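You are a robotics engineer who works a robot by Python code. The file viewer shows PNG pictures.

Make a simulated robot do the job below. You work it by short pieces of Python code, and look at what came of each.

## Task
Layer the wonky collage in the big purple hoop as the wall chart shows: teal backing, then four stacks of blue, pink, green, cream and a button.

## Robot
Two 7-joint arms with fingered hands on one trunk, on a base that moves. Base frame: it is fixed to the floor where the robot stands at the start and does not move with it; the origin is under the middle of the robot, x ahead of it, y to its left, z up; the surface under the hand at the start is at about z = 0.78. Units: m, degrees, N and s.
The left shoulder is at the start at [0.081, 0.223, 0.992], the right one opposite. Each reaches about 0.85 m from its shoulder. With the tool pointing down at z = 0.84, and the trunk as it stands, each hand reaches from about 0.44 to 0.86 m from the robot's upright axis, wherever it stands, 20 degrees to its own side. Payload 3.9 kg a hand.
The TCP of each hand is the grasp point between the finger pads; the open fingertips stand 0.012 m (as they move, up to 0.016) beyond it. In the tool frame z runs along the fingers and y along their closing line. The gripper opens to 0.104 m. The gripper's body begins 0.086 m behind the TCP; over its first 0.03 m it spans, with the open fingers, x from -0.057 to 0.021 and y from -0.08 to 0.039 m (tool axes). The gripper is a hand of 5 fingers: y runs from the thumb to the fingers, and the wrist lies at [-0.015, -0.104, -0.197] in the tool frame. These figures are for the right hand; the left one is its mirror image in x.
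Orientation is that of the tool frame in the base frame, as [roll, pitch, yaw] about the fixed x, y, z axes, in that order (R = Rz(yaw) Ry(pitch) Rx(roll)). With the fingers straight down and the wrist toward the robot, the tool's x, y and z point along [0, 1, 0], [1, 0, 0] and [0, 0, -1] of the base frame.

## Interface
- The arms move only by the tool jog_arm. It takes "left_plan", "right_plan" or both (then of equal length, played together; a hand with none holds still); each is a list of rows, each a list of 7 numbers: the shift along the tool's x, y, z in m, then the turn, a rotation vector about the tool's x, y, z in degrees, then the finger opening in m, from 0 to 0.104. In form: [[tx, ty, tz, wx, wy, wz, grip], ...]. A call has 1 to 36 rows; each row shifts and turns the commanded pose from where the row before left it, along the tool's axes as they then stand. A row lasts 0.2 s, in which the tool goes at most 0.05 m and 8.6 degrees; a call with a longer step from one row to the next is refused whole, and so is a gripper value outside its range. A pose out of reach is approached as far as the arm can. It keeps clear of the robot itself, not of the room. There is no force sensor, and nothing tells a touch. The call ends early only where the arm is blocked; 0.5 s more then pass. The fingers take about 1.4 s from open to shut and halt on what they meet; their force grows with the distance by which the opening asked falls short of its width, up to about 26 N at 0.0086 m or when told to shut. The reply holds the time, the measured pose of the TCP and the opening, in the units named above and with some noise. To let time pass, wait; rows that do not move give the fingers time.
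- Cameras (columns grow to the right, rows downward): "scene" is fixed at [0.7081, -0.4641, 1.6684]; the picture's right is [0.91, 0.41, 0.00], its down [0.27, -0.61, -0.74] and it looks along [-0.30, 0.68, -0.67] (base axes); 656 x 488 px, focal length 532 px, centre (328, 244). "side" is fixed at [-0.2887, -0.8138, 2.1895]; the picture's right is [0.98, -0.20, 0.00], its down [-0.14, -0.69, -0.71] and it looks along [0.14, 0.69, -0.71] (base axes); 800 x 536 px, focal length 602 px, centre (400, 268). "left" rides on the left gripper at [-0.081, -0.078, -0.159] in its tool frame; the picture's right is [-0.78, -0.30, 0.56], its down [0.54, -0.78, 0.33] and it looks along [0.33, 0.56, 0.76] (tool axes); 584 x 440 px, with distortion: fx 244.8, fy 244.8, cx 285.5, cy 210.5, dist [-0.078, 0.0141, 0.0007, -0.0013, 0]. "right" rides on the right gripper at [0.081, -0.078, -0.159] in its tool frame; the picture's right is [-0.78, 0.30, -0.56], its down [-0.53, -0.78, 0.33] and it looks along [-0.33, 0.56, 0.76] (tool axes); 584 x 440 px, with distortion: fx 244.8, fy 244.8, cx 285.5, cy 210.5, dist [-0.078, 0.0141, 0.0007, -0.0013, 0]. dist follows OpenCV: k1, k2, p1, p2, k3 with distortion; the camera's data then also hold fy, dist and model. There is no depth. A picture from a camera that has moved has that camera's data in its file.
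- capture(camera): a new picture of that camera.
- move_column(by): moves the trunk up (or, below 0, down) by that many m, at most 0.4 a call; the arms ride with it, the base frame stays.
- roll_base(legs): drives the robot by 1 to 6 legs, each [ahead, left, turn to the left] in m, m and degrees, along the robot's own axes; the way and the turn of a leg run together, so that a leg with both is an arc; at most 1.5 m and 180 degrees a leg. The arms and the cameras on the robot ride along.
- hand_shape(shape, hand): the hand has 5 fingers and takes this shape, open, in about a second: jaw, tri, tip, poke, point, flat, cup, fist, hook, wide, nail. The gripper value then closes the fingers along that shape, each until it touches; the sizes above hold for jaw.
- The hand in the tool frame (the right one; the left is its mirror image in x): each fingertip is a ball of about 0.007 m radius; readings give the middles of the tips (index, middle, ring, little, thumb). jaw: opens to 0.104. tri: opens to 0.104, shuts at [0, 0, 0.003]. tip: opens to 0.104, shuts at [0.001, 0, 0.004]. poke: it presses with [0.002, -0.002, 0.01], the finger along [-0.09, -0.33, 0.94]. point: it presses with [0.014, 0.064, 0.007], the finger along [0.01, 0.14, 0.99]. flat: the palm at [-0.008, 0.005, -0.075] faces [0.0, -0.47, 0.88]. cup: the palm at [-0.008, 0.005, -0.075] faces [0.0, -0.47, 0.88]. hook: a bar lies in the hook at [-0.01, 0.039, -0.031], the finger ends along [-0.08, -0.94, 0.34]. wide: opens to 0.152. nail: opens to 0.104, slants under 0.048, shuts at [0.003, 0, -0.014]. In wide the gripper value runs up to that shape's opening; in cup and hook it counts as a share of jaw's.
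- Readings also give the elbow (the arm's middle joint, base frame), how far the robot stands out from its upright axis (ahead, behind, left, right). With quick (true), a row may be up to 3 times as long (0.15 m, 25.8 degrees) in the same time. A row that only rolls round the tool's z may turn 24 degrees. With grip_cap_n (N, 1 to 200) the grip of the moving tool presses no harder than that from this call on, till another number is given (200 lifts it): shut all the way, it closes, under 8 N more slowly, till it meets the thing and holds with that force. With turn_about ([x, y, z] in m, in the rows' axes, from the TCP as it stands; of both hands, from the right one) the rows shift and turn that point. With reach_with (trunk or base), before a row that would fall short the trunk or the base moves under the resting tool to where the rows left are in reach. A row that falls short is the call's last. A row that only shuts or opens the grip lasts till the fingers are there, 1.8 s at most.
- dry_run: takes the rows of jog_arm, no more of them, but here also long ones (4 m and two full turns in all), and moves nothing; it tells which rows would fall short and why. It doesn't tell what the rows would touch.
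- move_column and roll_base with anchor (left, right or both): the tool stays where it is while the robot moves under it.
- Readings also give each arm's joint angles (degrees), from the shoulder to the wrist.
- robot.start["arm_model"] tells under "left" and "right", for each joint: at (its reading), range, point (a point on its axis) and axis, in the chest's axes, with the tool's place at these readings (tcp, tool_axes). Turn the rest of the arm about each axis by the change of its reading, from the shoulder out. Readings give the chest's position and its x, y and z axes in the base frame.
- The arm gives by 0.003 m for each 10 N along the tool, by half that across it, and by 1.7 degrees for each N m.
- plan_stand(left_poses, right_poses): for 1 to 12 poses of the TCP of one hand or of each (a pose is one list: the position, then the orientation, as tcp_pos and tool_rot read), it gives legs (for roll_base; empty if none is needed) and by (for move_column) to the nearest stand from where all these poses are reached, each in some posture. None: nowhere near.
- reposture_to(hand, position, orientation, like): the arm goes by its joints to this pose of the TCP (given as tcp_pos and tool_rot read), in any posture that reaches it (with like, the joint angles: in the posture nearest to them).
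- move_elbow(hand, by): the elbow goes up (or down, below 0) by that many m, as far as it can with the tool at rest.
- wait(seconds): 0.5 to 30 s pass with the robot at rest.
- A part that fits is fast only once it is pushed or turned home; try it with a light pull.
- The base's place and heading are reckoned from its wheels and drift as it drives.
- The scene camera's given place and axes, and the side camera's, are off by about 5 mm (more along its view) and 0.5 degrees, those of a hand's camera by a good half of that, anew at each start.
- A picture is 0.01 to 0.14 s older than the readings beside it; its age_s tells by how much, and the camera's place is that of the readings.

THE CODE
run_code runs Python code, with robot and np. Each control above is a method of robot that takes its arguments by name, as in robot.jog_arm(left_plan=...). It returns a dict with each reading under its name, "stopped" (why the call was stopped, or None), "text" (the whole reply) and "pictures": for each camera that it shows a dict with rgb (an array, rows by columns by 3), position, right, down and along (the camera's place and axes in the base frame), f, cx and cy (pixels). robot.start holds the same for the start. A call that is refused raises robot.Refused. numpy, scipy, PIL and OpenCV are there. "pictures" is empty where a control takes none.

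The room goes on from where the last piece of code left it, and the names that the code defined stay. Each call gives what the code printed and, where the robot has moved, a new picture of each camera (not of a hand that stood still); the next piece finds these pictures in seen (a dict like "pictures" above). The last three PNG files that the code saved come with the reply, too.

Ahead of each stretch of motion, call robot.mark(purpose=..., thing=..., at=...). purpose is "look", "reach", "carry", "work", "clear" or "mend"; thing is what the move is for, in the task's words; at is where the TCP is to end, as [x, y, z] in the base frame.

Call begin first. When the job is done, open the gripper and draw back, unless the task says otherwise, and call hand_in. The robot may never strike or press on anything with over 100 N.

Request:
begin()

```text
The code runs in /workdir/runs/start0.
time: 0.0
left_tcp_pos: [0.349, 0.424, 1.0031]
left_tool_rot: [-179.9, 0.1, 90.1]
left_finger_gap: 0.1036
left_shape: jaw
left_fingertips: [[-0.0054, 0.0574, 0.0022], [0.0113, 0.0589, 0.0035], [0.0283, 0.0606, 0.0002], [0.0424, 0.0577, -0.019], [-0.0002, -0.0589, 0.0023]]
left_joint angles: [24.5, 81.3, 46.8, 121.9, 93.8, -110.7, 27.3]
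left_elbow: [0.0982, 0.5506, 0.9599]
right_tcp_pos: [0.5337, 0.0174, 1.0205]
right_tool_rot: [180.0, 0.1, 90.0]
right_finger_gap: 0.1037
right_shape: jaw
right_fingertips: [[0.0059, 0.0578, 0.0028], [-0.0113, 0.0587, 0.0031], [-0.028, 0.0593, -0.0002], [-0.0427, 0.0577, -0.0191], [0.0, -0.0588, 0.0023]]
right_joint angles: [121.1, 12.1, -68.7, 91.1, -110.4, 106.2, -107.6]
right_elbow: [0.3896, -0.2747, 1.0931]
trunk travel left (down, up): [-0.125, 0.266]
robot x, y, heading: [-0.0009, -0.0034, -0.1]
stands out: [0.61, 0.439, 0.619, 0.34]
chest position: [0.0436, 0.0013, 1.0008]
chest axes: [[0.9681, -0.0005, -0.2505], [0.0, 1.0, -0.002], [0.2505, 0.002, 0.9681]]
at 0 s; pictures: scene, right, left, side
```

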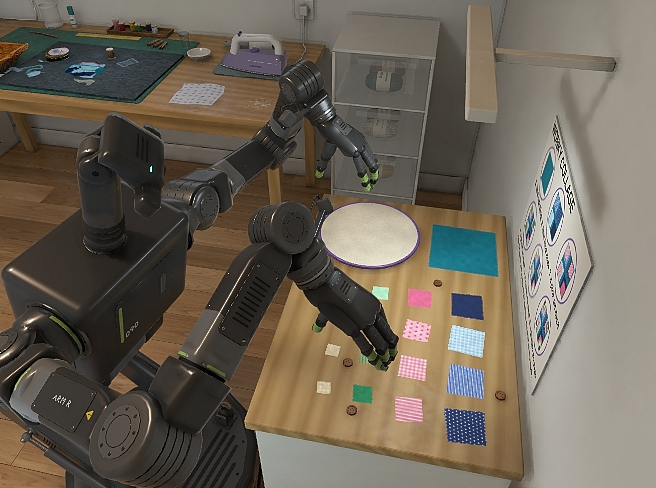

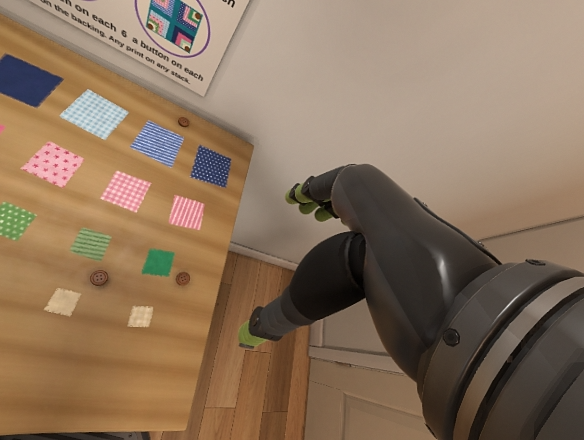

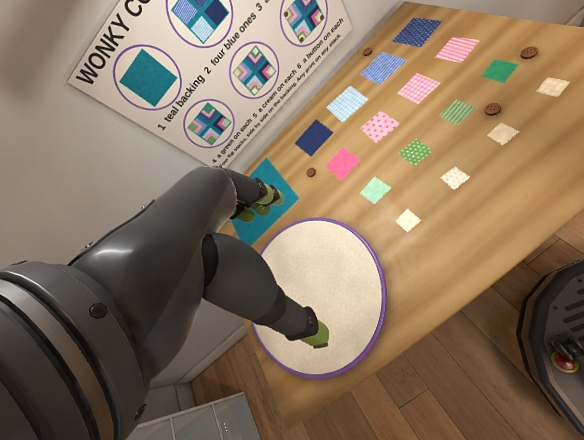

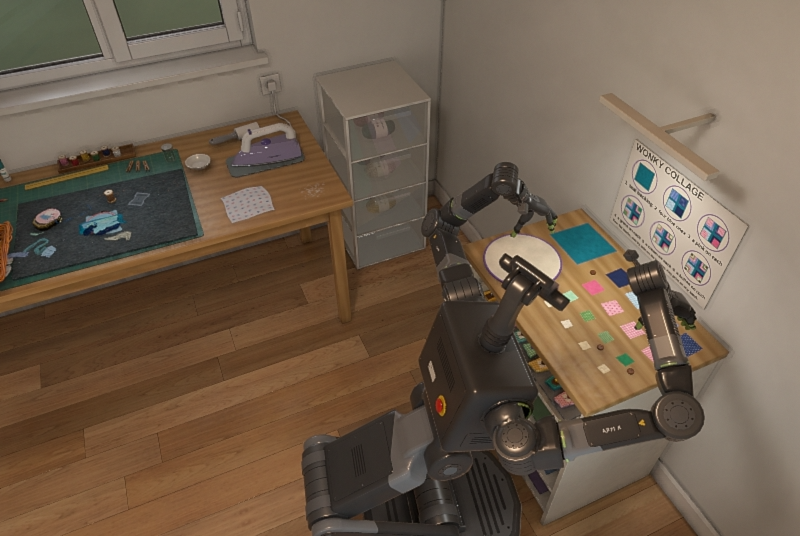

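```python
import numpy as np, cv2
from PIL import Image
S=robot.start
print(S.keys())
P=S['pictures']
for k,v in P.items():
    print(k,{a:(b if a!='rgb' else b.shape) for a,b in v.items()})
def up(img,box,s,name):
    x0,y0,x1,y1=box
    im=Image.fromarray(img[y0:y1,x0:x1]).resize(((x1-x0)*s,(y1-y0)*s),Image.BICUBIC); im.save(name)
up(P['left']['rgb'],(60,0,380,200),4,'a.png')
up(P['side']['rgb'],(600,125,760,320),6,'b.png')
up(P['scene']['rgb'],(240,180,540,488),4,'c.png')
print(S['arm_model'])
```

```text
dict_keys(['stopped', 'text', 'time', 'left_tcp_pos', 'left_tool_rot', 'left_finger_gap', 'left_shape', 'left_fingertips', 'left_joint angles', 'left_elbow', 'right_tcp_pos', 'right_tool_rot', 'right_finger_gap', 'right_shape', 'right_fingertips', 'right_joint angles', 'right_elbow', 'trunk travel left (down, up)', 'robot x, y, heading', 'stands out', 'chest position', 'chest axes', 'pictures', 'arm_model'])
scene {'position': array([ 0.7081, -0.4641,  1.6684]), 'right': array([0.9126, 0.409 , 0.    ]), 'down': array([ 0.2731, -0.6094, -0.7443]), 'along': array([-0.3044,  0.6792, -0.6678]), 'f': 532.0, 'cx': 328.0, 'cy': 244.0, 'age_s': 0.111, 'rgb': (488, 656, 3)}
right {'position': array([0.4562, 0.0967, 1.1798]), 'right': array([ 0.2968, -0.7769,  0.5553]), 'down': array([-0.778 , -0.5339, -0.3311]), 'along': array([ 0.5537, -0.3337, -0.7629]), 'f': 244.8, 'cx': 285.5, 'cy': 210.5, 'fy': 244.8, 'dist': array([-0.078 ,  0.0141,  0.0007, -0.0013,  0.    ]), 'model': 'radial', 'age_s': 0.103, 'rgb': (440, 584, 3)}
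left {'position': array([0.2724, 0.3444, 1.1636]), 'right': array([-0.2958, -0.7769, -0.5558]), 'down': array([-0.778 ,  0.5336, -0.3318]), 'along': array([ 0.5543,  0.3343, -0.7622]), 'f': 244.8, 'cx': 285.5, 'cy': 210.5, 'fy': 244.8, 'dist': array([-0.078 ,  0.0141,  0.0007, -0.0013,  0.    ]), 'model': 'radial', 'age_s': 0.119, 'rgb': (440, 584, 3)}
side {'position': array([-0.2887, -0.8138,  2.1895]), 'right': array([ 0.9807, -0.1955,  0.    ]), 'down': array([-0.1385, -0.6946, -0.706 ]), 'along': array([ 0.138 ,  0.6923, -0.7082]), 'f': 602.1, 'cx': 400.0, 'cy': 268.0, 'age_s': 0.093, 'rgb': (536, 800, 3)}
{'left': {'at': [24.53, 81.33, 46.81, 121.92, 93.77, -110.72, 27.28], 'range': [[-66.0, 170.0], [-23.0, 147.0], [-147.0, 147.0], [2.0, 144.0], [-164.0, 164.0], [-115.0, 115.0], [-172.0, 172.0]], 'point': [[0.0381, 0.1515, 0.0006], [0.038, 0.221, 0.0007], [0.0441, 0.3182, -0.0125], [0.0649, 0.5471, -0.0247], [0.0926, 0.5234, 0.0671], [0.1419, 0.4347, 0.246], [0.185, 0.4349, 0.2118]], 'axis': [[0.0005, -1.0, -0.002], [0.909, -0.0004, 0.4167], [-0.0623, -0.9889, 0.1351], [0.9448, -0.1021, -0.3114], [-0.2401, 0.431, -0.8698], [-0.2847, -0.8879, -0.3614], [-0.7831, -0.0021, 0.6219]], 'slides': [False, False, False, False, False, False, False], 'tcp': [0.2926, 0.4203, 0.0813], 'tool_axes': [[-0.0005, 1.0, 0.0028], [0.968, -0.0002, 0.2511], [0.2511, 0.0028, -0.968]]}, 'right': {'at': [121.07, 12.12, -68.66, 91.14, -110.4, 106.19, -107.64], 'range': [[-66.0, 170.0], [-23.0, 147.0], [-147.0, 147.0], [2.0, 144.0], [-164.0, 164.0], [-115.0, 115.0], [-172.0, 172.0]], 'point': [[0.0382, -0.1556, 0.0], [0.0383, -0.2251, -0.0001], [0.1205, -0.2458, 0.0496], [0.3119, -0.2758, 0.1738], [0.3249, -0.1912, 0.2232], [0.3171, -0.0033, 0.3063], [0.3602, -0.0032, 0.2721]], 'axis': [[0.0005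, -1.0, -0.002], [0.5176, 0.002, -0.8556], [0.8367, -0.2105, 0.5057], [-0.5473, -0.3575, 0.7567], [-0.0381, 0.9139, 0.4042], [-0.5929, 0.3049, -0.7453], [0.7831, 0.0025, -0.6219]], 'slides': [False, False, False, False, False, False, False], 'tcp': [0.4677, 0.0123, 0.1417], 'tool_axes': [[-0.0008, 1.0, 0.0031], [0.968, 0.0, 0.2511], [0.2511, 0.0032, -0.9679]]}}
at 0 s; pictures: a.png, b.png, c.png
```

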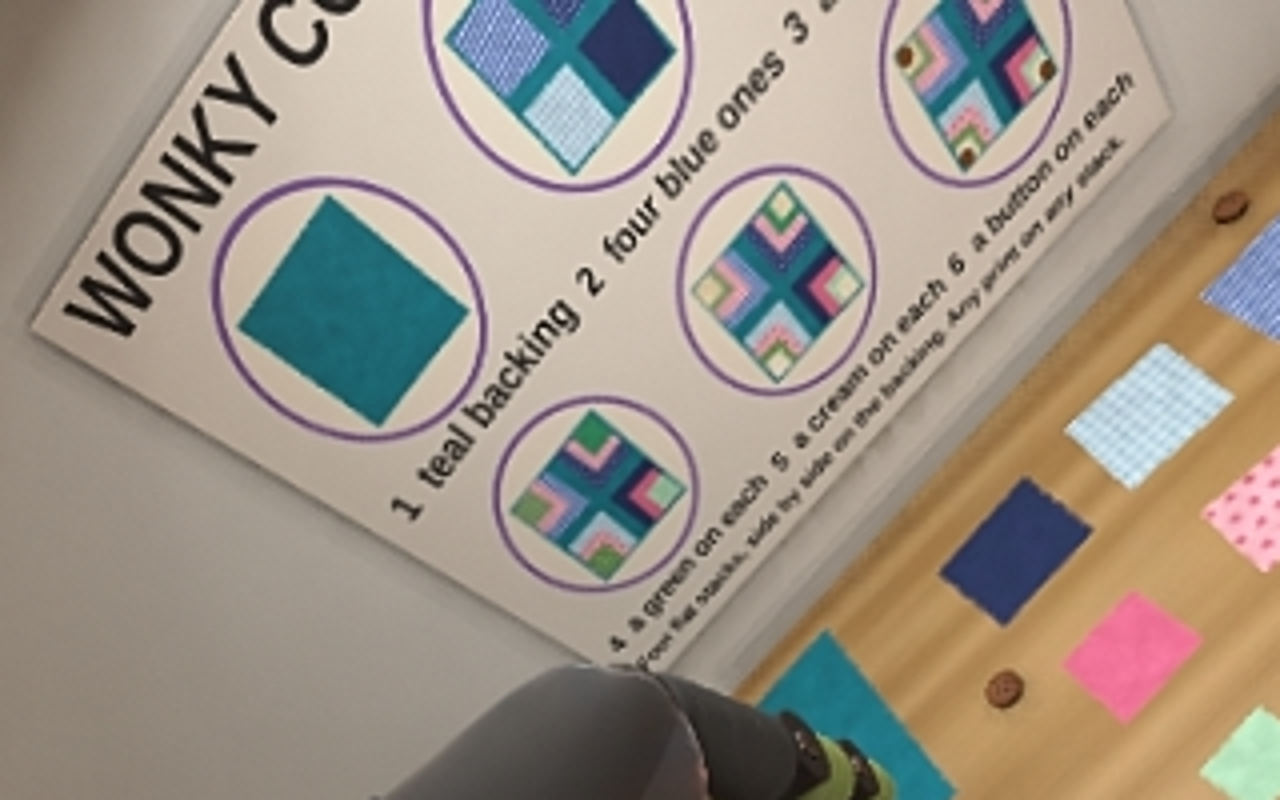

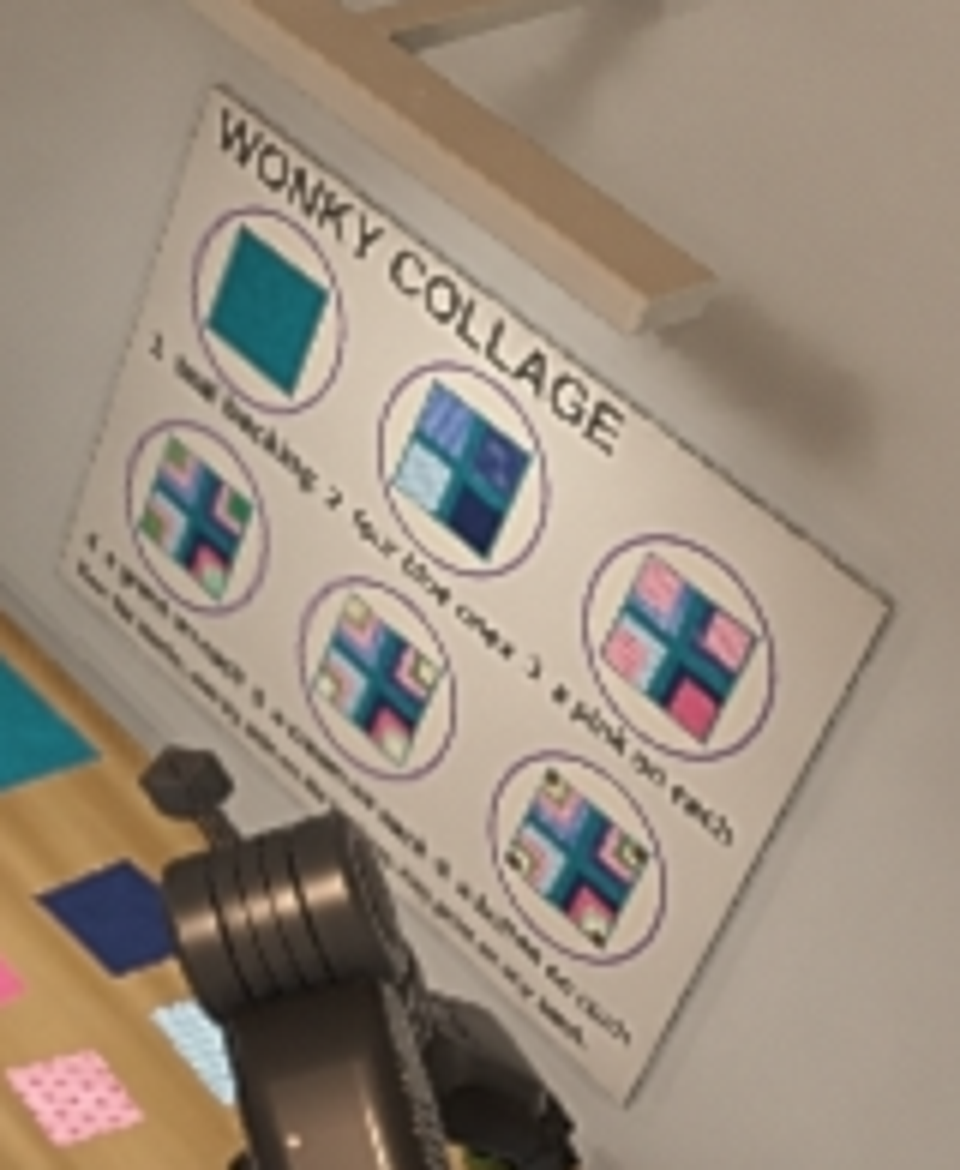

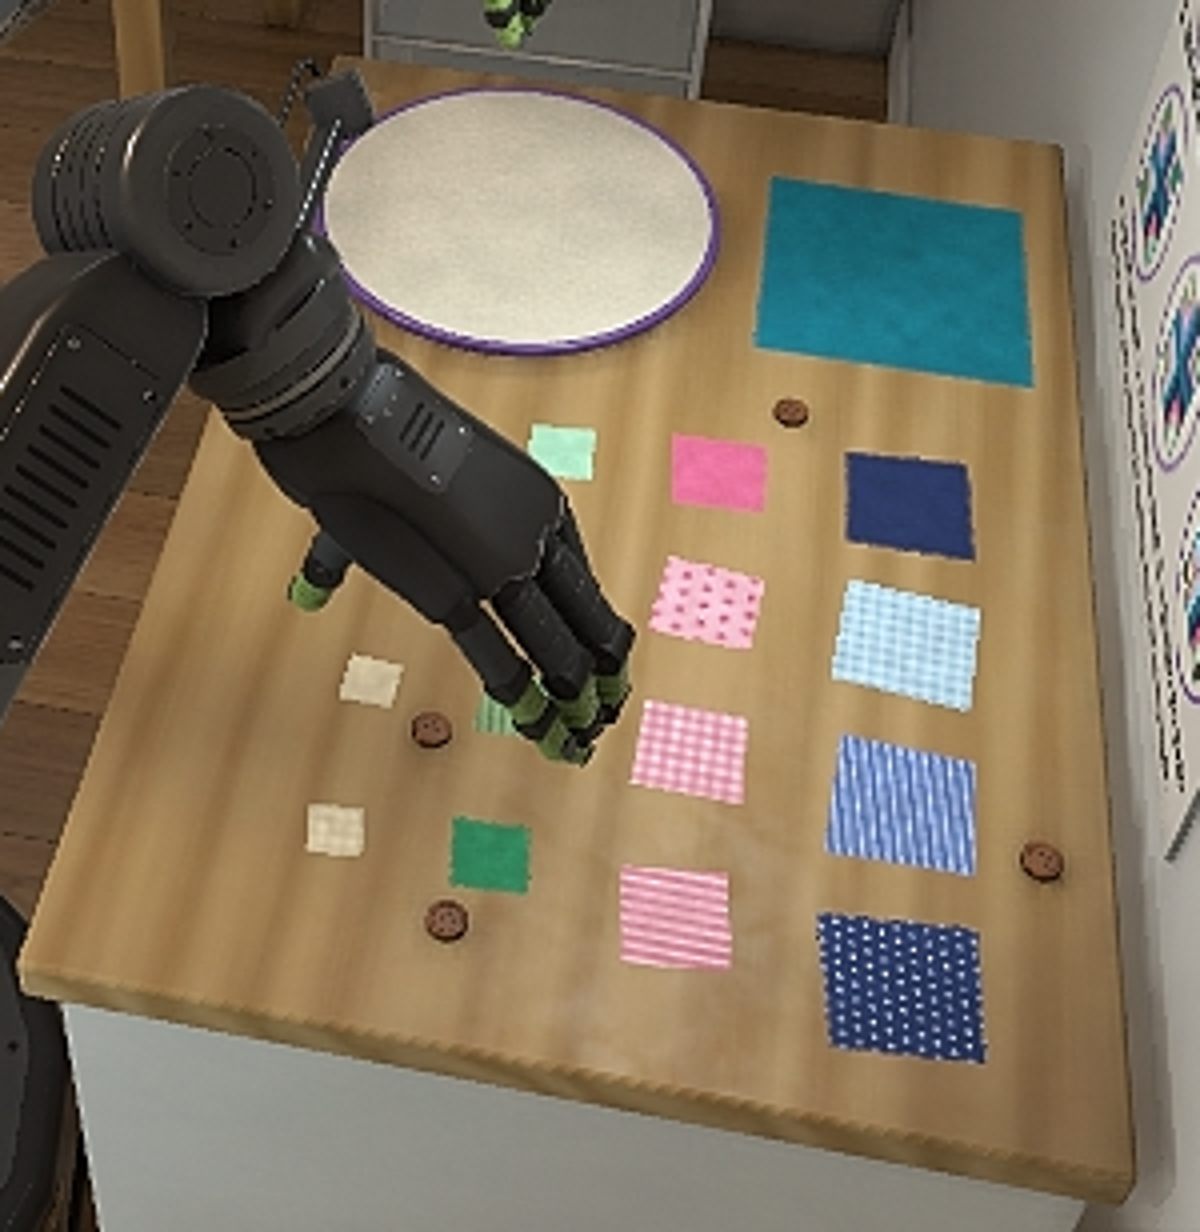

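```python
def proj(c,X):
    X=np.asarray(X,float); d=X-c['position']
    x=d@c['right']; y=d@c['down']; z=d@c['along']
    x=x/z; y=y/z
    if 'dist' in c:
        k1,k2,p1,p2,k3=c['dist']; r2=x*x+y*y
        rad=1+k1*r2+k2*r2**2+k3*r2**3
        xd=x*rad+2*p1*x*y+p2*(r2+2*x*x); yd=y*rad+p1*(r2+2*y*y)+2*p2*x*y
        x,y=xd,yd
    u=c['cx']+c['f']*x; v=c['cy']+c.get('fy',c['f'])*y
    u=np.where(z>0,u,-1e4)
    return np.stack([u,v],-1)
def ray(c,uv):
    uv=np.asarray(uv,float)
    K=np.array([[c['f'],0,c['cx']],[0,c.get('fy',c['f']),c['cy']],[0,0,1]])
    d=np.array(c['dist']) if 'dist' in c else np.zeros(5)
    n=cv2.undistortPointsIter(uv.reshape(-1,1,2),K,d,None,None,(3,50,1e-10)).reshape(-1,2)
    r=n[:,:1]*c['right']+n[:,1:]*c['down']+c['along']
    return r.reshape(uv.shape[:-1]+(3,))
def onz(c,uv,z):
    r=ray(c,uv); t=(z-c['position'][2])/r[...,2]
    return c['position']+r*t[...,None]
def ortho(c,x0,x1,y0,y1,z,res=0.001):
    # picture: up = +x, right = -y
    xs=np.arange(x1,x0,-res); ys=np.arange(y1,y0,-res)
    X,Y=np.meshgrid(xs,ys,indexing='ij')
    uv=proj(c,np.stack([X,Y,np.full_like(X,z)],-1)).astype(np.float32)
    return cv2.remap(c['rgb'],uv[...,0],uv[...,1],cv2.INTER_CUBIC)
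def grid(im,x0,x1,y0,y1,res,step=0.05):
    im=im.copy()
    for x in np.arange(np.ceil(x0/step)*step,x1,step):
        r=int(round((x1-x)/res)); cv2.line(im,(0,r),(12,r),(255,255,0),1); cv2.putText(im,'%.2f'%x,(14,r+4),0,0.4,(255,255,0),1)
        for y in np.arange(np.ceil(y0/step)*step,y1,step):
            cc=int(round((y1-y)/res)); cv2.drawMarker(im,(cc,r),(255,255,0),cv2.MARKER_CROSS,5,1)
    for y in np.arange(np.ceil(y0/step)*step,y1,step):
        cc=int(round((y1-y)/res)); cv2.putText(im,'%.2f'%y,(cc-14,12),0,0.4,(255,255,0),1)
    return im
B=(0.2,0.8,-0.15,0.7)
for k in ['scene','left','right']:
    Image.fromarray(grid(ortho(P[k],*B,0.78,0.00075),*B,0.00075)).save(k+'_o.png')
```

```text
at 0 s; pictures: scene_o.png, left_o.png, right_o.png
```

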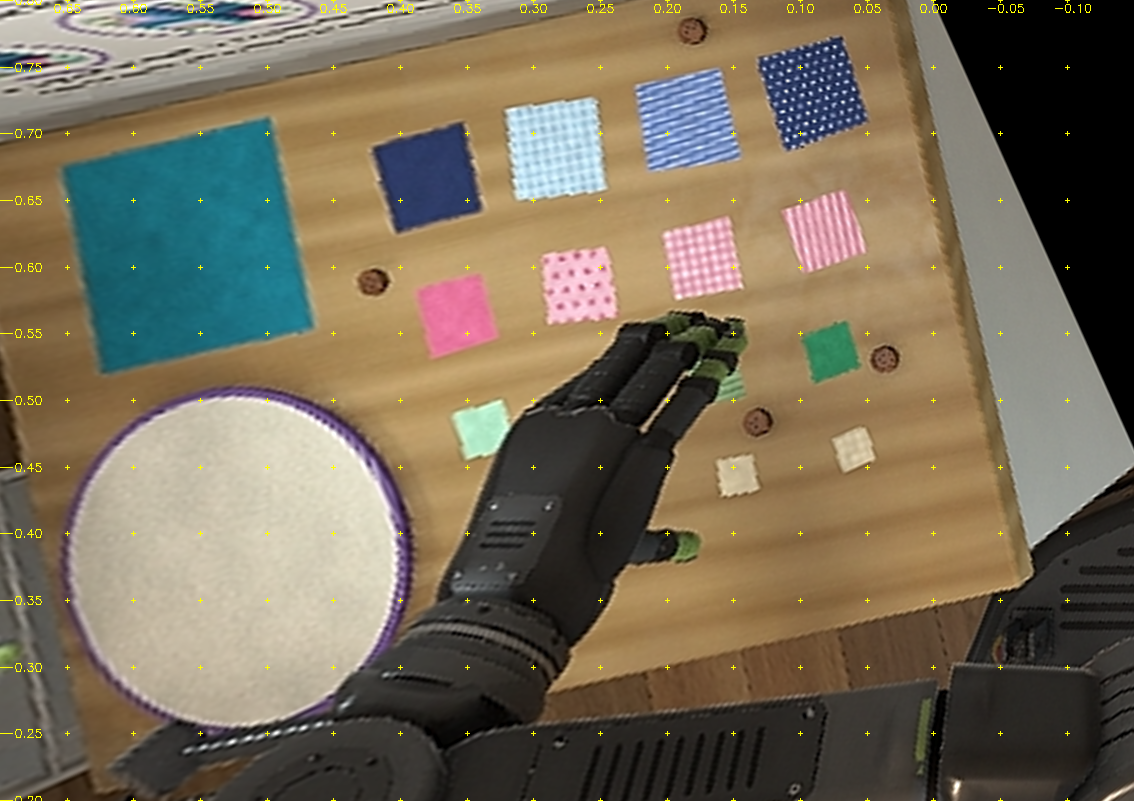

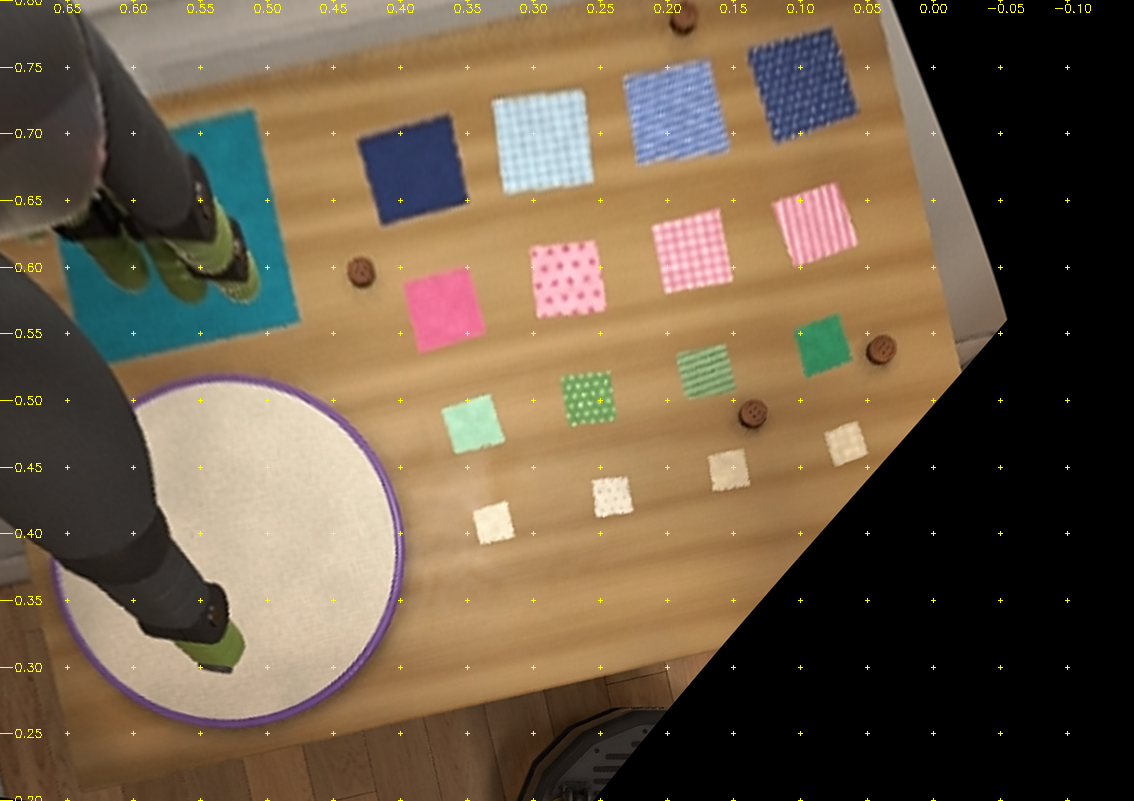

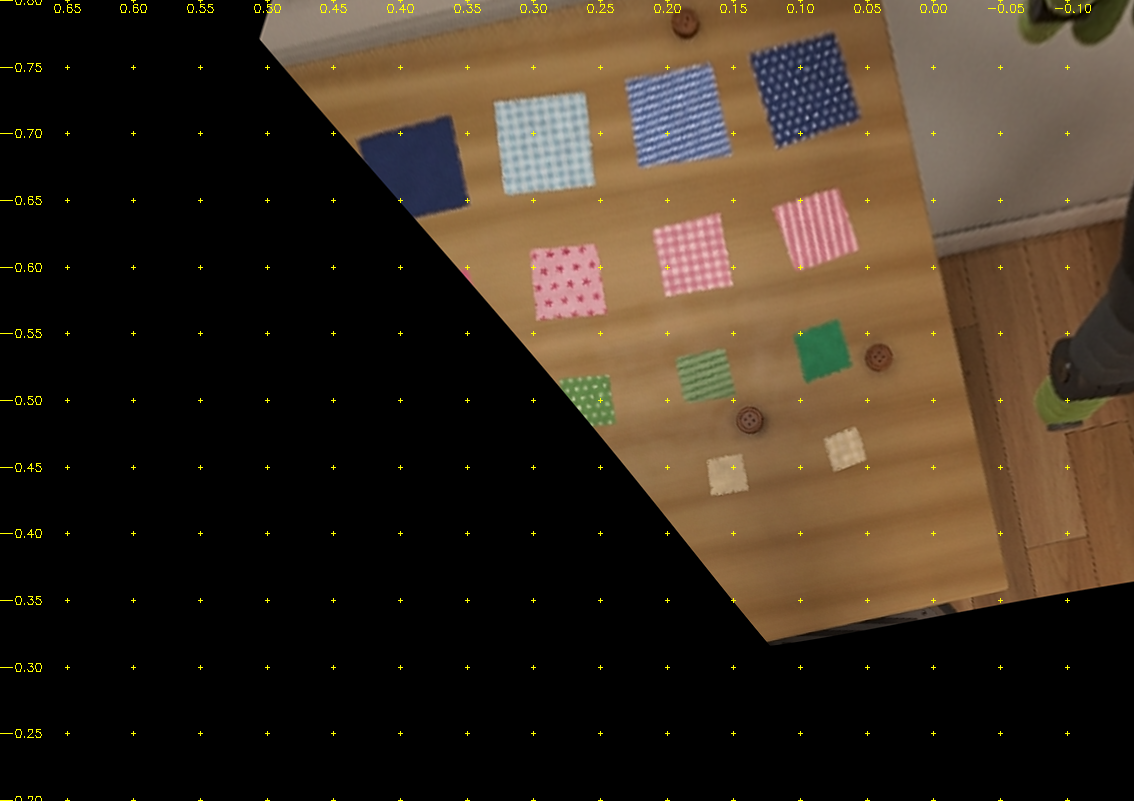

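```python
def tri(obs):
    A=np.zeros((3,3)); b=np.zeros(3)
    for c,uv in obs:
        r=ray(c,np.array(uv,float)); r/=np.linalg.norm(r); M=np.eye(3)-np.outer(r,r); A+=M; b+=M@c['position']
    X=np.linalg.solve(A,b)
    return X,[np.round(proj(c,X)-uv,1) for c,uv in obs]
TL=tri([(P['left'],(67.5,81.5)),(P['side'],(636,139)),(P['scene'],(556,116))]);print(TL)
BR=tri([(P['left'],(353,29.5)),(P['side'],(704.5,309.5)),(P['scene'],(532,394)),(P['right'],(205,95))]);print(BR)
TR=tri([(P['side'],(748.5,225.5)),(P['scene'],(593,266))]);print(TR)
tl,br,tr=TL[0],BR[0],TR[0]
u=tr-tl; u[2]=0; W=np.linalg.norm(u); u/=W; print(u,W)
def rect(c,res=0.0004):
    a=np.arange(-0.02,W+0.02,res); b=np.arange(-0.02,tl[2]-br[2]+0.02,res)
    Bq,Aq=np.meshgrid(b,a,indexing='ij')
    X=tl+Aq[...,None]*u+Bq[...,None]*np.array([0,0,-1.])
    uv=proj(c,X).astype(np.float32)
    return cv2.remap(c['rgb'],uv[...,0],uv[...,1],cv2.INTER_CUBIC)
for k in ['left','right','side']: Image.fromarray(rect(P[k])).save(k+'_c.png')
```

```text
(array([0.73465953, 0.61660745, 1.14703059]), [array([ 3.8, -2.6]), array([-2.9,  0.4]), array([ 2.9, -2.4])])
(array([0.83482098, 0.18009895, 0.81737368]), [array([ 0.9, -2.1]), array([-3.4, -0.8]), array([4.5, 1.5]), array([0.3, 1.4])])
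(array([0.82662701, 0.16426421, 1.1603223 ]), [array([-0.1,  1.1]), array([ 1.1, -1.9])])
[ 0.19923731 -0.97995127  0.        ] 0.4615976944614664
at 0 s; pictures: left_c.png, right_c.png, side_c.png
```

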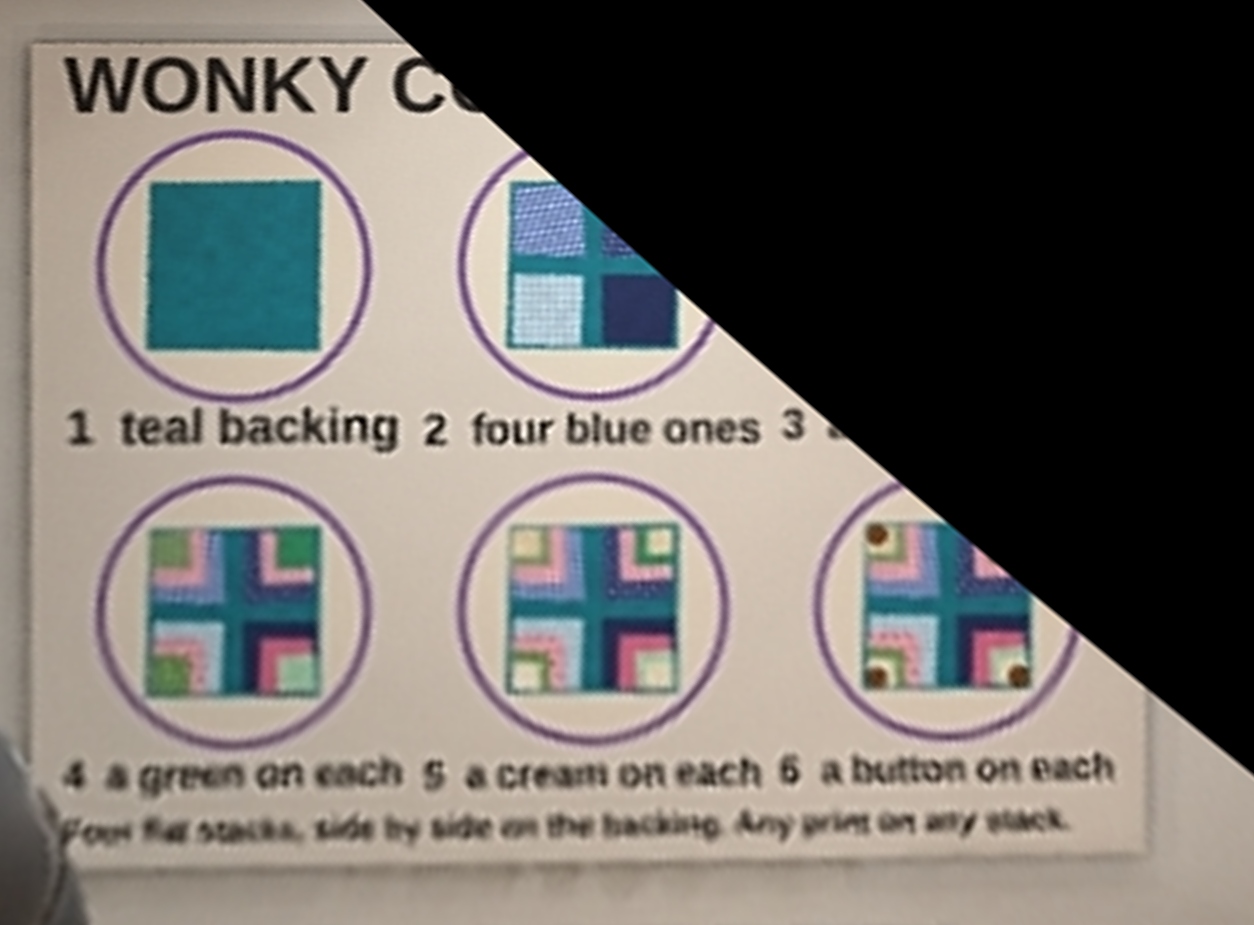

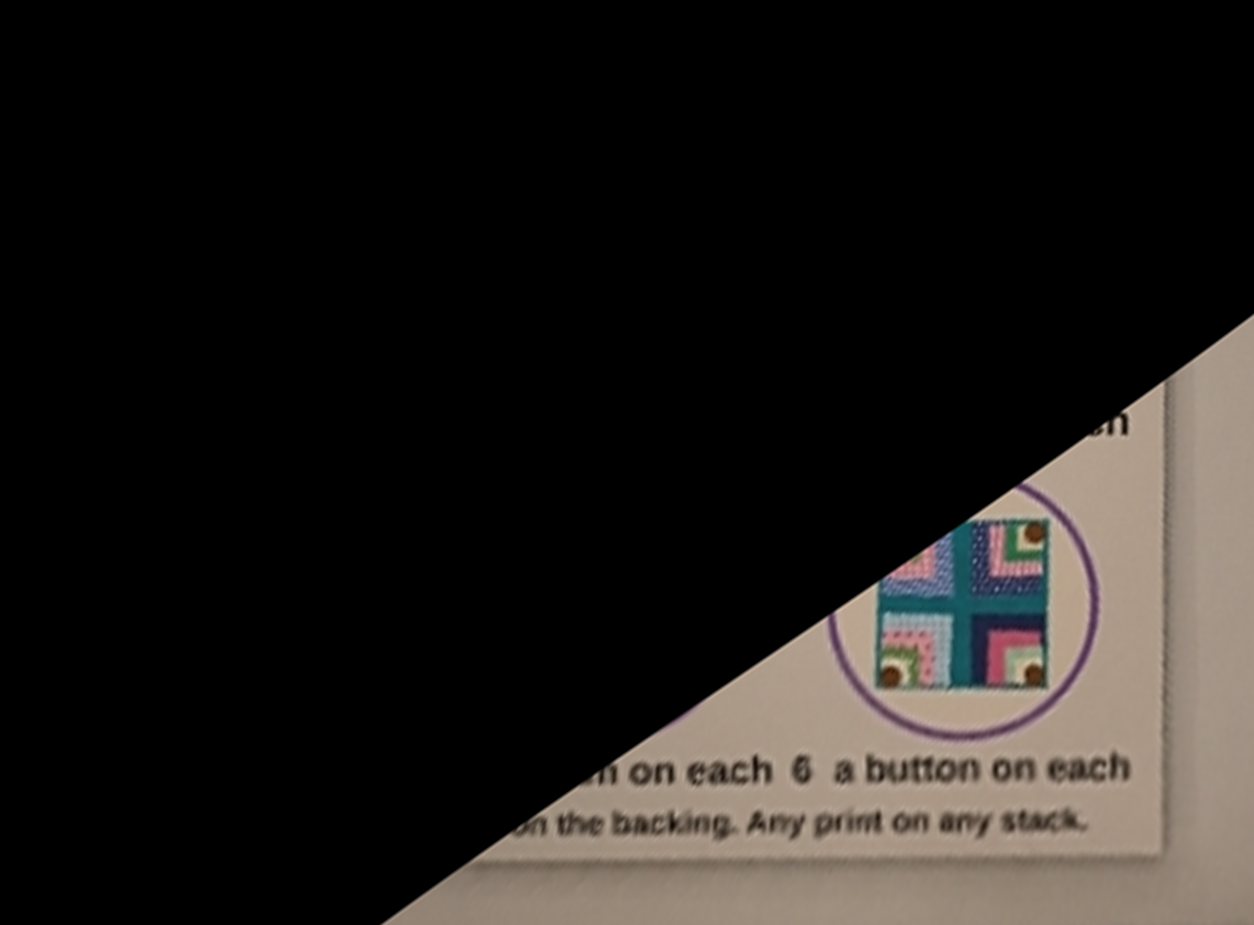

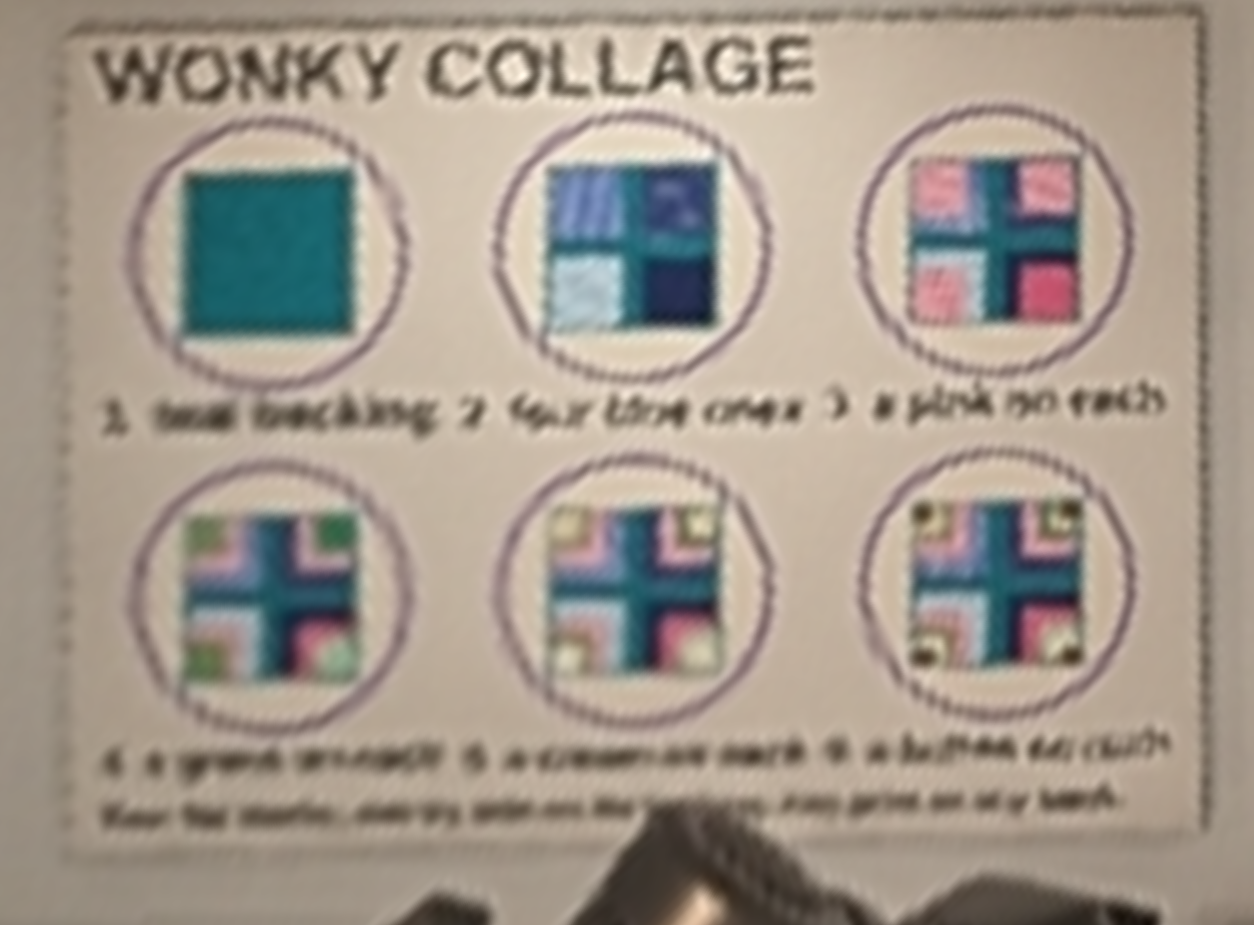

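```python
import time
from scipy.spatial.transform import Rotation as Rot
pts={'teal_c':(0.62,0.565),'teal_near':(0.555,0.555),'hoopC':(0.385,0.53),'hoopNear':(0.32,0.52),'hoopNL':(0.31,0.58),'hoopNR':(0.335,0.455),'b4':(0.735,0.095),'b1':(0.67,0.39),'c4':(0.465,0.065),'btn':(0.785,0.185),'btn2':(0.535,0.04)}
for k,p in pts.items():
    out=[]
    for yaw in (60,80,102,125):
        r=robot.plan_stand(left_poses=[[p[0],p[1],0.79,180,0,yaw]])
        out.append((yaw,r.get('legs'),r.get('by')))
    print(k,out)
print(r)
```

```text
teal_c [(60, [[0.0, 0.15, 0.0]], -0.1), (80, [[0.0, 0.075, 0.0]], -0.1), (102, [[0.0, 0.075, 0.0]], 0.0), (125, [], -0.1)]
teal_near [(60, [[0.0, 0.075, 0.0]], 0.0), (80, [], -0.1), (102, [], 0.0), (125, [], 0.0)]
hoopC [(60, [], 0.0), (80, [], 0.0), (102, [], 0.0), (125, [], 0.0)]
hoopNear [(60, [], 0.0), (80, [], 0.0), (102, [], 0.0), (125, [], 0.0)]
hoopNL [(60, [], 0.0), (80, [], 0.0), (102, [], 0.0), (125, [], 0.0)]
hoopNR [(60, [], 0.0), (80, [], 0.0), (102, [], 0.0), (125, [], 0.0)]
b4 [(60, [[0.075, -0.075, 0.0]], 0.0), (80, [[0.0, 0.0, -15.0]], 0.0), (102, [[0.075, -0.075, 0.0]], 0.0), (125, [[0.075, -0.075, 0.0]], 0.0)]
b1 [(60, [[0.0, 0.075, 0.0]], -0.1), (80, [], -0.1), (102, [], 0.0), (125, [], 0.0)]
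c4 [(60, [], 0.0), (80, [], 0.0), (102, [], 0.0), (125, [], 0.0)]
btn [(60, [[0.075, -0.075, 0.0], [0.0, 0.0, -15.0]], 0.0), (80, [[0.075, -0.075, 0.0]], -0.1), (102, [[0.075, -0.075, 0.0]], -0.1), (125, [[0.075, -0.075, 0.0]], -0.1)]
btn2 [(60, [], 0.0), (80, [], 0.0), (102, [], 0.0), (125, [], 0.1)]
{'stopped': None, 'text': 'legs: []\nby: 0.1', 'legs': [], 'by': 0.1, 'pictures': {}}
at 0 s; pictures: scene, side
```

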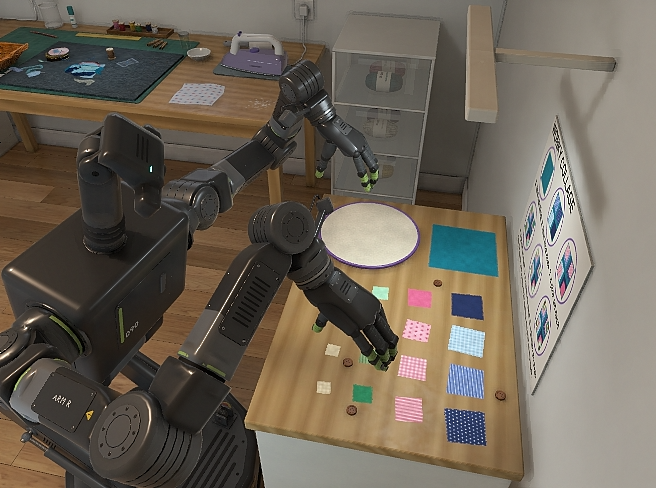

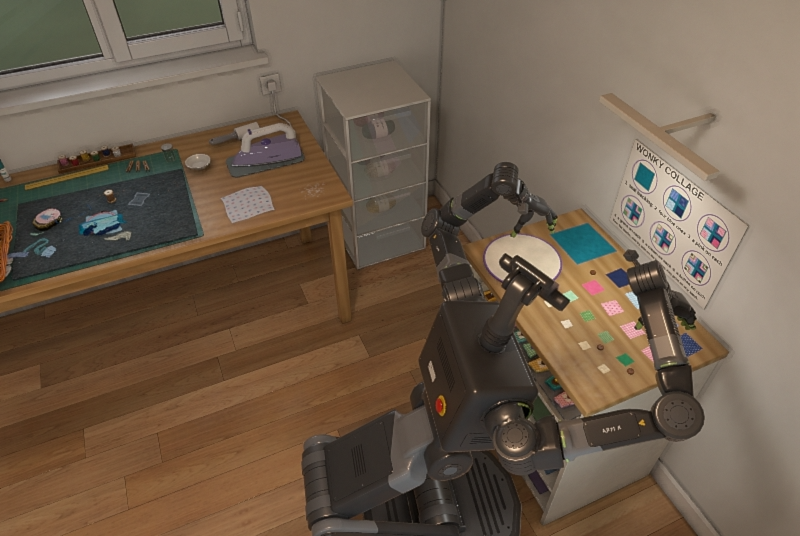

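```python
def Rof(rpy): return Rot.from_euler('xyz',rpy,degrees=True).as_matrix()
def rpy(R): return Rot.from_matrix(R).as_euler('xyz',degrees=True)
def Rdown(yaw,lean=0,side=0):
    # lean>0: fingers point outward (along tool y), wrist lower and nearer
    return Rof([180,0,yaw])@Rot.from_rotvec(np.radians([-lean,0,0])).as_matrix()@Rot.from_rotvec(np.radians([0,side,0])).as_matrix()
def row(p0,R0,p1,R1,g):
    return list(R0.T@(np.array(p1)-p0))+list(np.degrees(Rot.from_matrix(R0.T@R1).as_rotvec()))+[float(g)]
last=S
def pose(h,r=None):
    r=r or last
    return np.array(r[h+'_tcp_pos']),Rof(r[h+'_tool_rot'])
p0,R0=pose('left')
for k,p in pts.items():
  for yaw,lean in ((102,0),(102,15),(75,15)):
    r=robot.dry_run(left_plan=[row(p0,R0,[p[0],p[1],0.79],Rdown(yaw,lean),0.05)])
    print(k,yaw,lean,r['text'].replace('\n',' | ')[:330])
```

```text
.552, 0.776]]
teal_c 75 15 every row is in reach | left fingertips at the last pose, as now bent (base frame): [[0.673, 0.543, 0.805], [0.679, 0.56, 0.804], [0.683, 0.576, 0.809], [0.679, 0.592, 0.826], [0.565, 0.579, 0.776]]
teal_near 102 0 every row is in reach | left fingertips at the last pose, as now bent (base frame): [[0.613, 0.56, 0.79], [0.61, 0.577, 0.789], [0.608, 0.594, 0.793], [0.602, 0.608, 0.812], [0.497, 0.542, 0.791]]
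teal_near 102 15 every row is in reach | left fingertips at the last pose, as now bent (base frame): [[0.612, 0.56, 0.805], [0.609, 0.577, 0.804], [0.606, 0.594, 0.809], [0.595, 0.607, 0.826], [0.5, 0.543, 0.776]]
teal_near 75 15 every row is in reach | left fingertips at the last pose, as now bent (base frame): [[0.608, 0.534, 0.805], [0.614, 0.55, 0.804], [0.618, 0.566, 0.809], [0.614, 0.583, 0.826], [0.5, 0.569, 0.776]]
hoopC 102 0 every row is in reach | left fingertips at the last pose, as now bent (base frame): [[0.443, 0.536, 0.79], [0.44, 0.552, 0.789], [0.438, 0.569, 0.793], [0.432, 0.583, 0.812], [0.327, 0.517, 0.79]]
hoopC 102 15 every row is in reach | left fingertips at the last pose, as now bent (base frame): [[0.442, 0.535, 0.805], [0.439, 0.552, 0.804], [0.436, 0.569, 0.808], [0.425, 0.582, 0.826], [0.33, 0.518, 0.775]]
hoopC 75 15 every row is in reach | left fingertips at the last pose, as now bent (base frame): [[0.438, 0.509, 0.805], [0.444, 0.525, 0.804], [0.448, 0.541, 0.808], [0.444, 0.558, 0.826], [0.33, 0.544, 0.775]]
hoopNear 102 0 every row is in reach | left fingertips at the last pose, as now bent (base frame): [[0.378, 0.526, 0.79], [0.375, 0.543, 0.789], [0.373, 0.559, 0.793], [0.367, 0.573, 0.812], [0.262, 0.508, 0.79]]
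hoopNear 102 15 every row is in reach | left fingertips at the last pose, as now bent (base frame): [[0.377, 0.525, 0.805], [0.374, 0.542, 0.804], [0.371, 0.559, 0.808], [0.36, 0.572, 0.826], [0.264, 0.508, 0.775]]
hoopNear 75 15 every row is in reach | left fingertips at the last pose, as now bent (base frame): [[0.373, 0.499, 0.805], [0.379, 0.515, 0.804], [0.383, 0.532, 0.808], [0.379, 0.548, 0.826], [0.265, 0.534, 0.775]]
hoopNL 102 0 every row is in reach | left fingertips at the last pose, as now bent (base frame): [[0.368, 0.586, 0.79], [0.365, 0.603, 0.789], [0.363, 0.619, 0.793], [0.357, 0.633, 0.812], [0.252, 0.568, 0.79]]
hoopNL 102 15 every row is in reach | left fingertips at the last pose, as now bent (base frame): [[0.367, 0.585, 0.805], [0.364, 0.602, 0.804], [0.361, 0.619, 0.808], [0.35, 0.632, 0.826], [0.255, 0.568, 0.775]]
hoopNL 75 15 every row is in reach | left fingertips at the last pose, as now bent (base frame): [[0.363, 0.559, 0.805], [0.369, 0.575, 0.804], [0.373, 0.592, 0.808], [0.369, 0.608, 0.826], [0.255, 0.594, 0.775]]
hoopNR 102 0 every row is in reach | left fingertips at the last pose, as now bent (base frame): [[0.393, 0.461, 0.789], [0.39, 0.478, 0.788], [0.388, 0.494, 0.793], [0.381, 0.508, 0.812], [0.277, 0.442, 0.79]]
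hoopNR 102 15 every row is in reach | left fingertips at the last pose, as now bent (base frame): [[0.391, 0.46, 0.805], [0.389, 0.477, 0.804], [0.386, 0.494, 0.808], [0.375, 0.507, 0.826], [0.279, 0.443, 0.775]]
hoopNR 75 15 every row is in reach | left fingertips at the last pose, as now bent (base frame): [[0.388, 0.434, 0.805], [0.393, 0.45, 0.804], [0.398, 0.467, 0.808], [0.394, 0.483, 0.826], [0.28, 0.469, 0.775]]
b4 102 0 left hand would fall short: row 1 (row 1: joint 1, 2 at its end (1 is at the shoulder); short by 0.104 m and 2.0 degrees; another posture of the arm reaches the last pose; with reach_with the robot looks for a place from which the rows are in reach) | left fingertips at the last pose, as now bent (base frame): [[0.792, 0.1, 0.79
b4 102 15 left hand would fall short: row 1 (row 1: joint 1, 2 at its end (1 is at the shoulder); short by 0.087 m and 3.0 degrees; another posture of the arm reaches the last pose; with reach_with the robot looks for a place from which the rows are in reach) | left fingertips at the last pose, as now bent (base frame): [[0.791, 0.1, 0.80
b4 75 15 left hand would fall short: row 1 (row 1: joint 1, 2 at its end (1 is at the shoulder); short by 0.04 m and 1.0 degrees; another posture of the arm reaches the last pose; with reach_with the robot looks for a place from which the rows are in reach) | left fingertips at the last pose, as now bent (base frame): [[0.787, 0.073, 0.8
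b1 102 0 every row is in reach | left fingertips at the last pose, as now bent (base frame): [[0.727, 0.395, 0.79], [0.725, 0.412, 0.789], [0.722, 0.429, 0.793], [0.716, 0.443, 0.812], [0.612, 0.377, 0.791]]
b1 102 15 every row is in reach | left fingertips at the last pose, as now bent (base frame): [[0.726, 0.395, 0.805], [0.724, 0.412, 0.804], [0.72, 0.428, 0.809], [0.71, 0.441, 0.826], [0.614, 0.377, 0.776]]
b1 75 15 every row is in reach | left fingertips at the last pose, as now bent (base frame): [[0.723, 0.368, 0.805], [0.728, 0.384, 0.804], [0.733, 0.401, 0.808], [0.729, 0.417, 0.826], [0.615, 0.404, 0.776]]
c4 102 0 left hand would fall short: row 1 (row 1: joint 1, 2 at its end (1 is at the shoulder); short by 0.031 m and 1.0 degrees; another posture of the arm reaches the last pose; with reach_with the robot looks for a place from which the rows are in reach) | left fingertips at the last pose, as now bent (base frame): [[0.522, 0.07, 0.7
c4 102 15 left hand would fall short: row 1 (row 1: joint 4 at its end (1 is at the shoulder); short by 0.271 m and 13.0 degrees; another posture of the arm reaches the last pose; with reach_with the robot looks for a place from which the rows are in reach) | left fingertips at the last pose, as now bent (base frame): [[0.521, 0.07, 0.804
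c4 75 15 left hand would fall short: row 1 (row 1: joint 4 at its end (1 is at the shoulder); short by 0.247 m and 12.0 degrees; another posture of the arm reaches the last pose; with reach_with the robot looks for a place from which the rows are in reach) | left fingertips at the last pose, as now bent (base frame): [[0.517, 0.044, 0.80
btn 102 0 left hand would fall short: row 1 (row 1: joint 1, 2 at its end (1 is at the shoulder); short by 0.081 m and 2.0 degrees; another posture of the arm reaches the last pose; with reach_with the robot looks for a place from which the rows are in reach) | left fingertips at the last pose, as now bent (base frame): [[0.842, 0.19, 0.7
btn 102 15 left hand would fall short: row 1 (row 1: joint 1, 2 at its end (1 is at the shoulder); short by 0.056 m and 2.0 degrees; another posture of the arm reaches the last pose; with reach_with the robot looks for a place from which the rows are in reach) | left fingertips at the last pose, as now bent (base frame): [[0.841, 0.19, 0.8
btn 75 15 left hand would fall short: row 1 (row 1: joint 1, 2 at its end (1 is at the shoulder); short by 0.023 m and 1.0 degrees; another posture of the arm reaches the last pose; with reach_with the robot looks for a place from which the rows are in reach) | left fingertips at the last pose, as now bent (base frame): [[0.837, 0.163, 0.
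btn2 102 0 left hand would fall short: row 1 (row 1: joint 1, 2 at its end (1 is at the shoulder); short by 0.064 m and 1.0 degrees; another posture of the arm reaches the last pose; with reach_with the robot looks for a place from which the rows are in reach) | left fingertips at the last pose, as now bent (base frame): [[0.592, 0.045, 0.
btn2 102 15 left hand would fall short: row 1 (row 1: joint 1, 2 at its end (1 is at the shoulder); short by 0.072 m and 3.0 degrees; another posture of the arm reaches the last pose; with reach_with the robot looks for a place from which the rows are in reach) | left fingertips at the last pose, as now bent (base frame): [[0.591, 0.045, 0.
btn2 75 15 every row is in reach | left fingertips at the last pose, as now bent (base frame): [[0.587, 0.019, 0.804], [0.593, 0.035, 0.804], [0.597, 0.051, 0.808], [0.593, 0.068, 0.825], [0.479, 0.054, 0.775]]
at 0 s; pictures: scene, side
```

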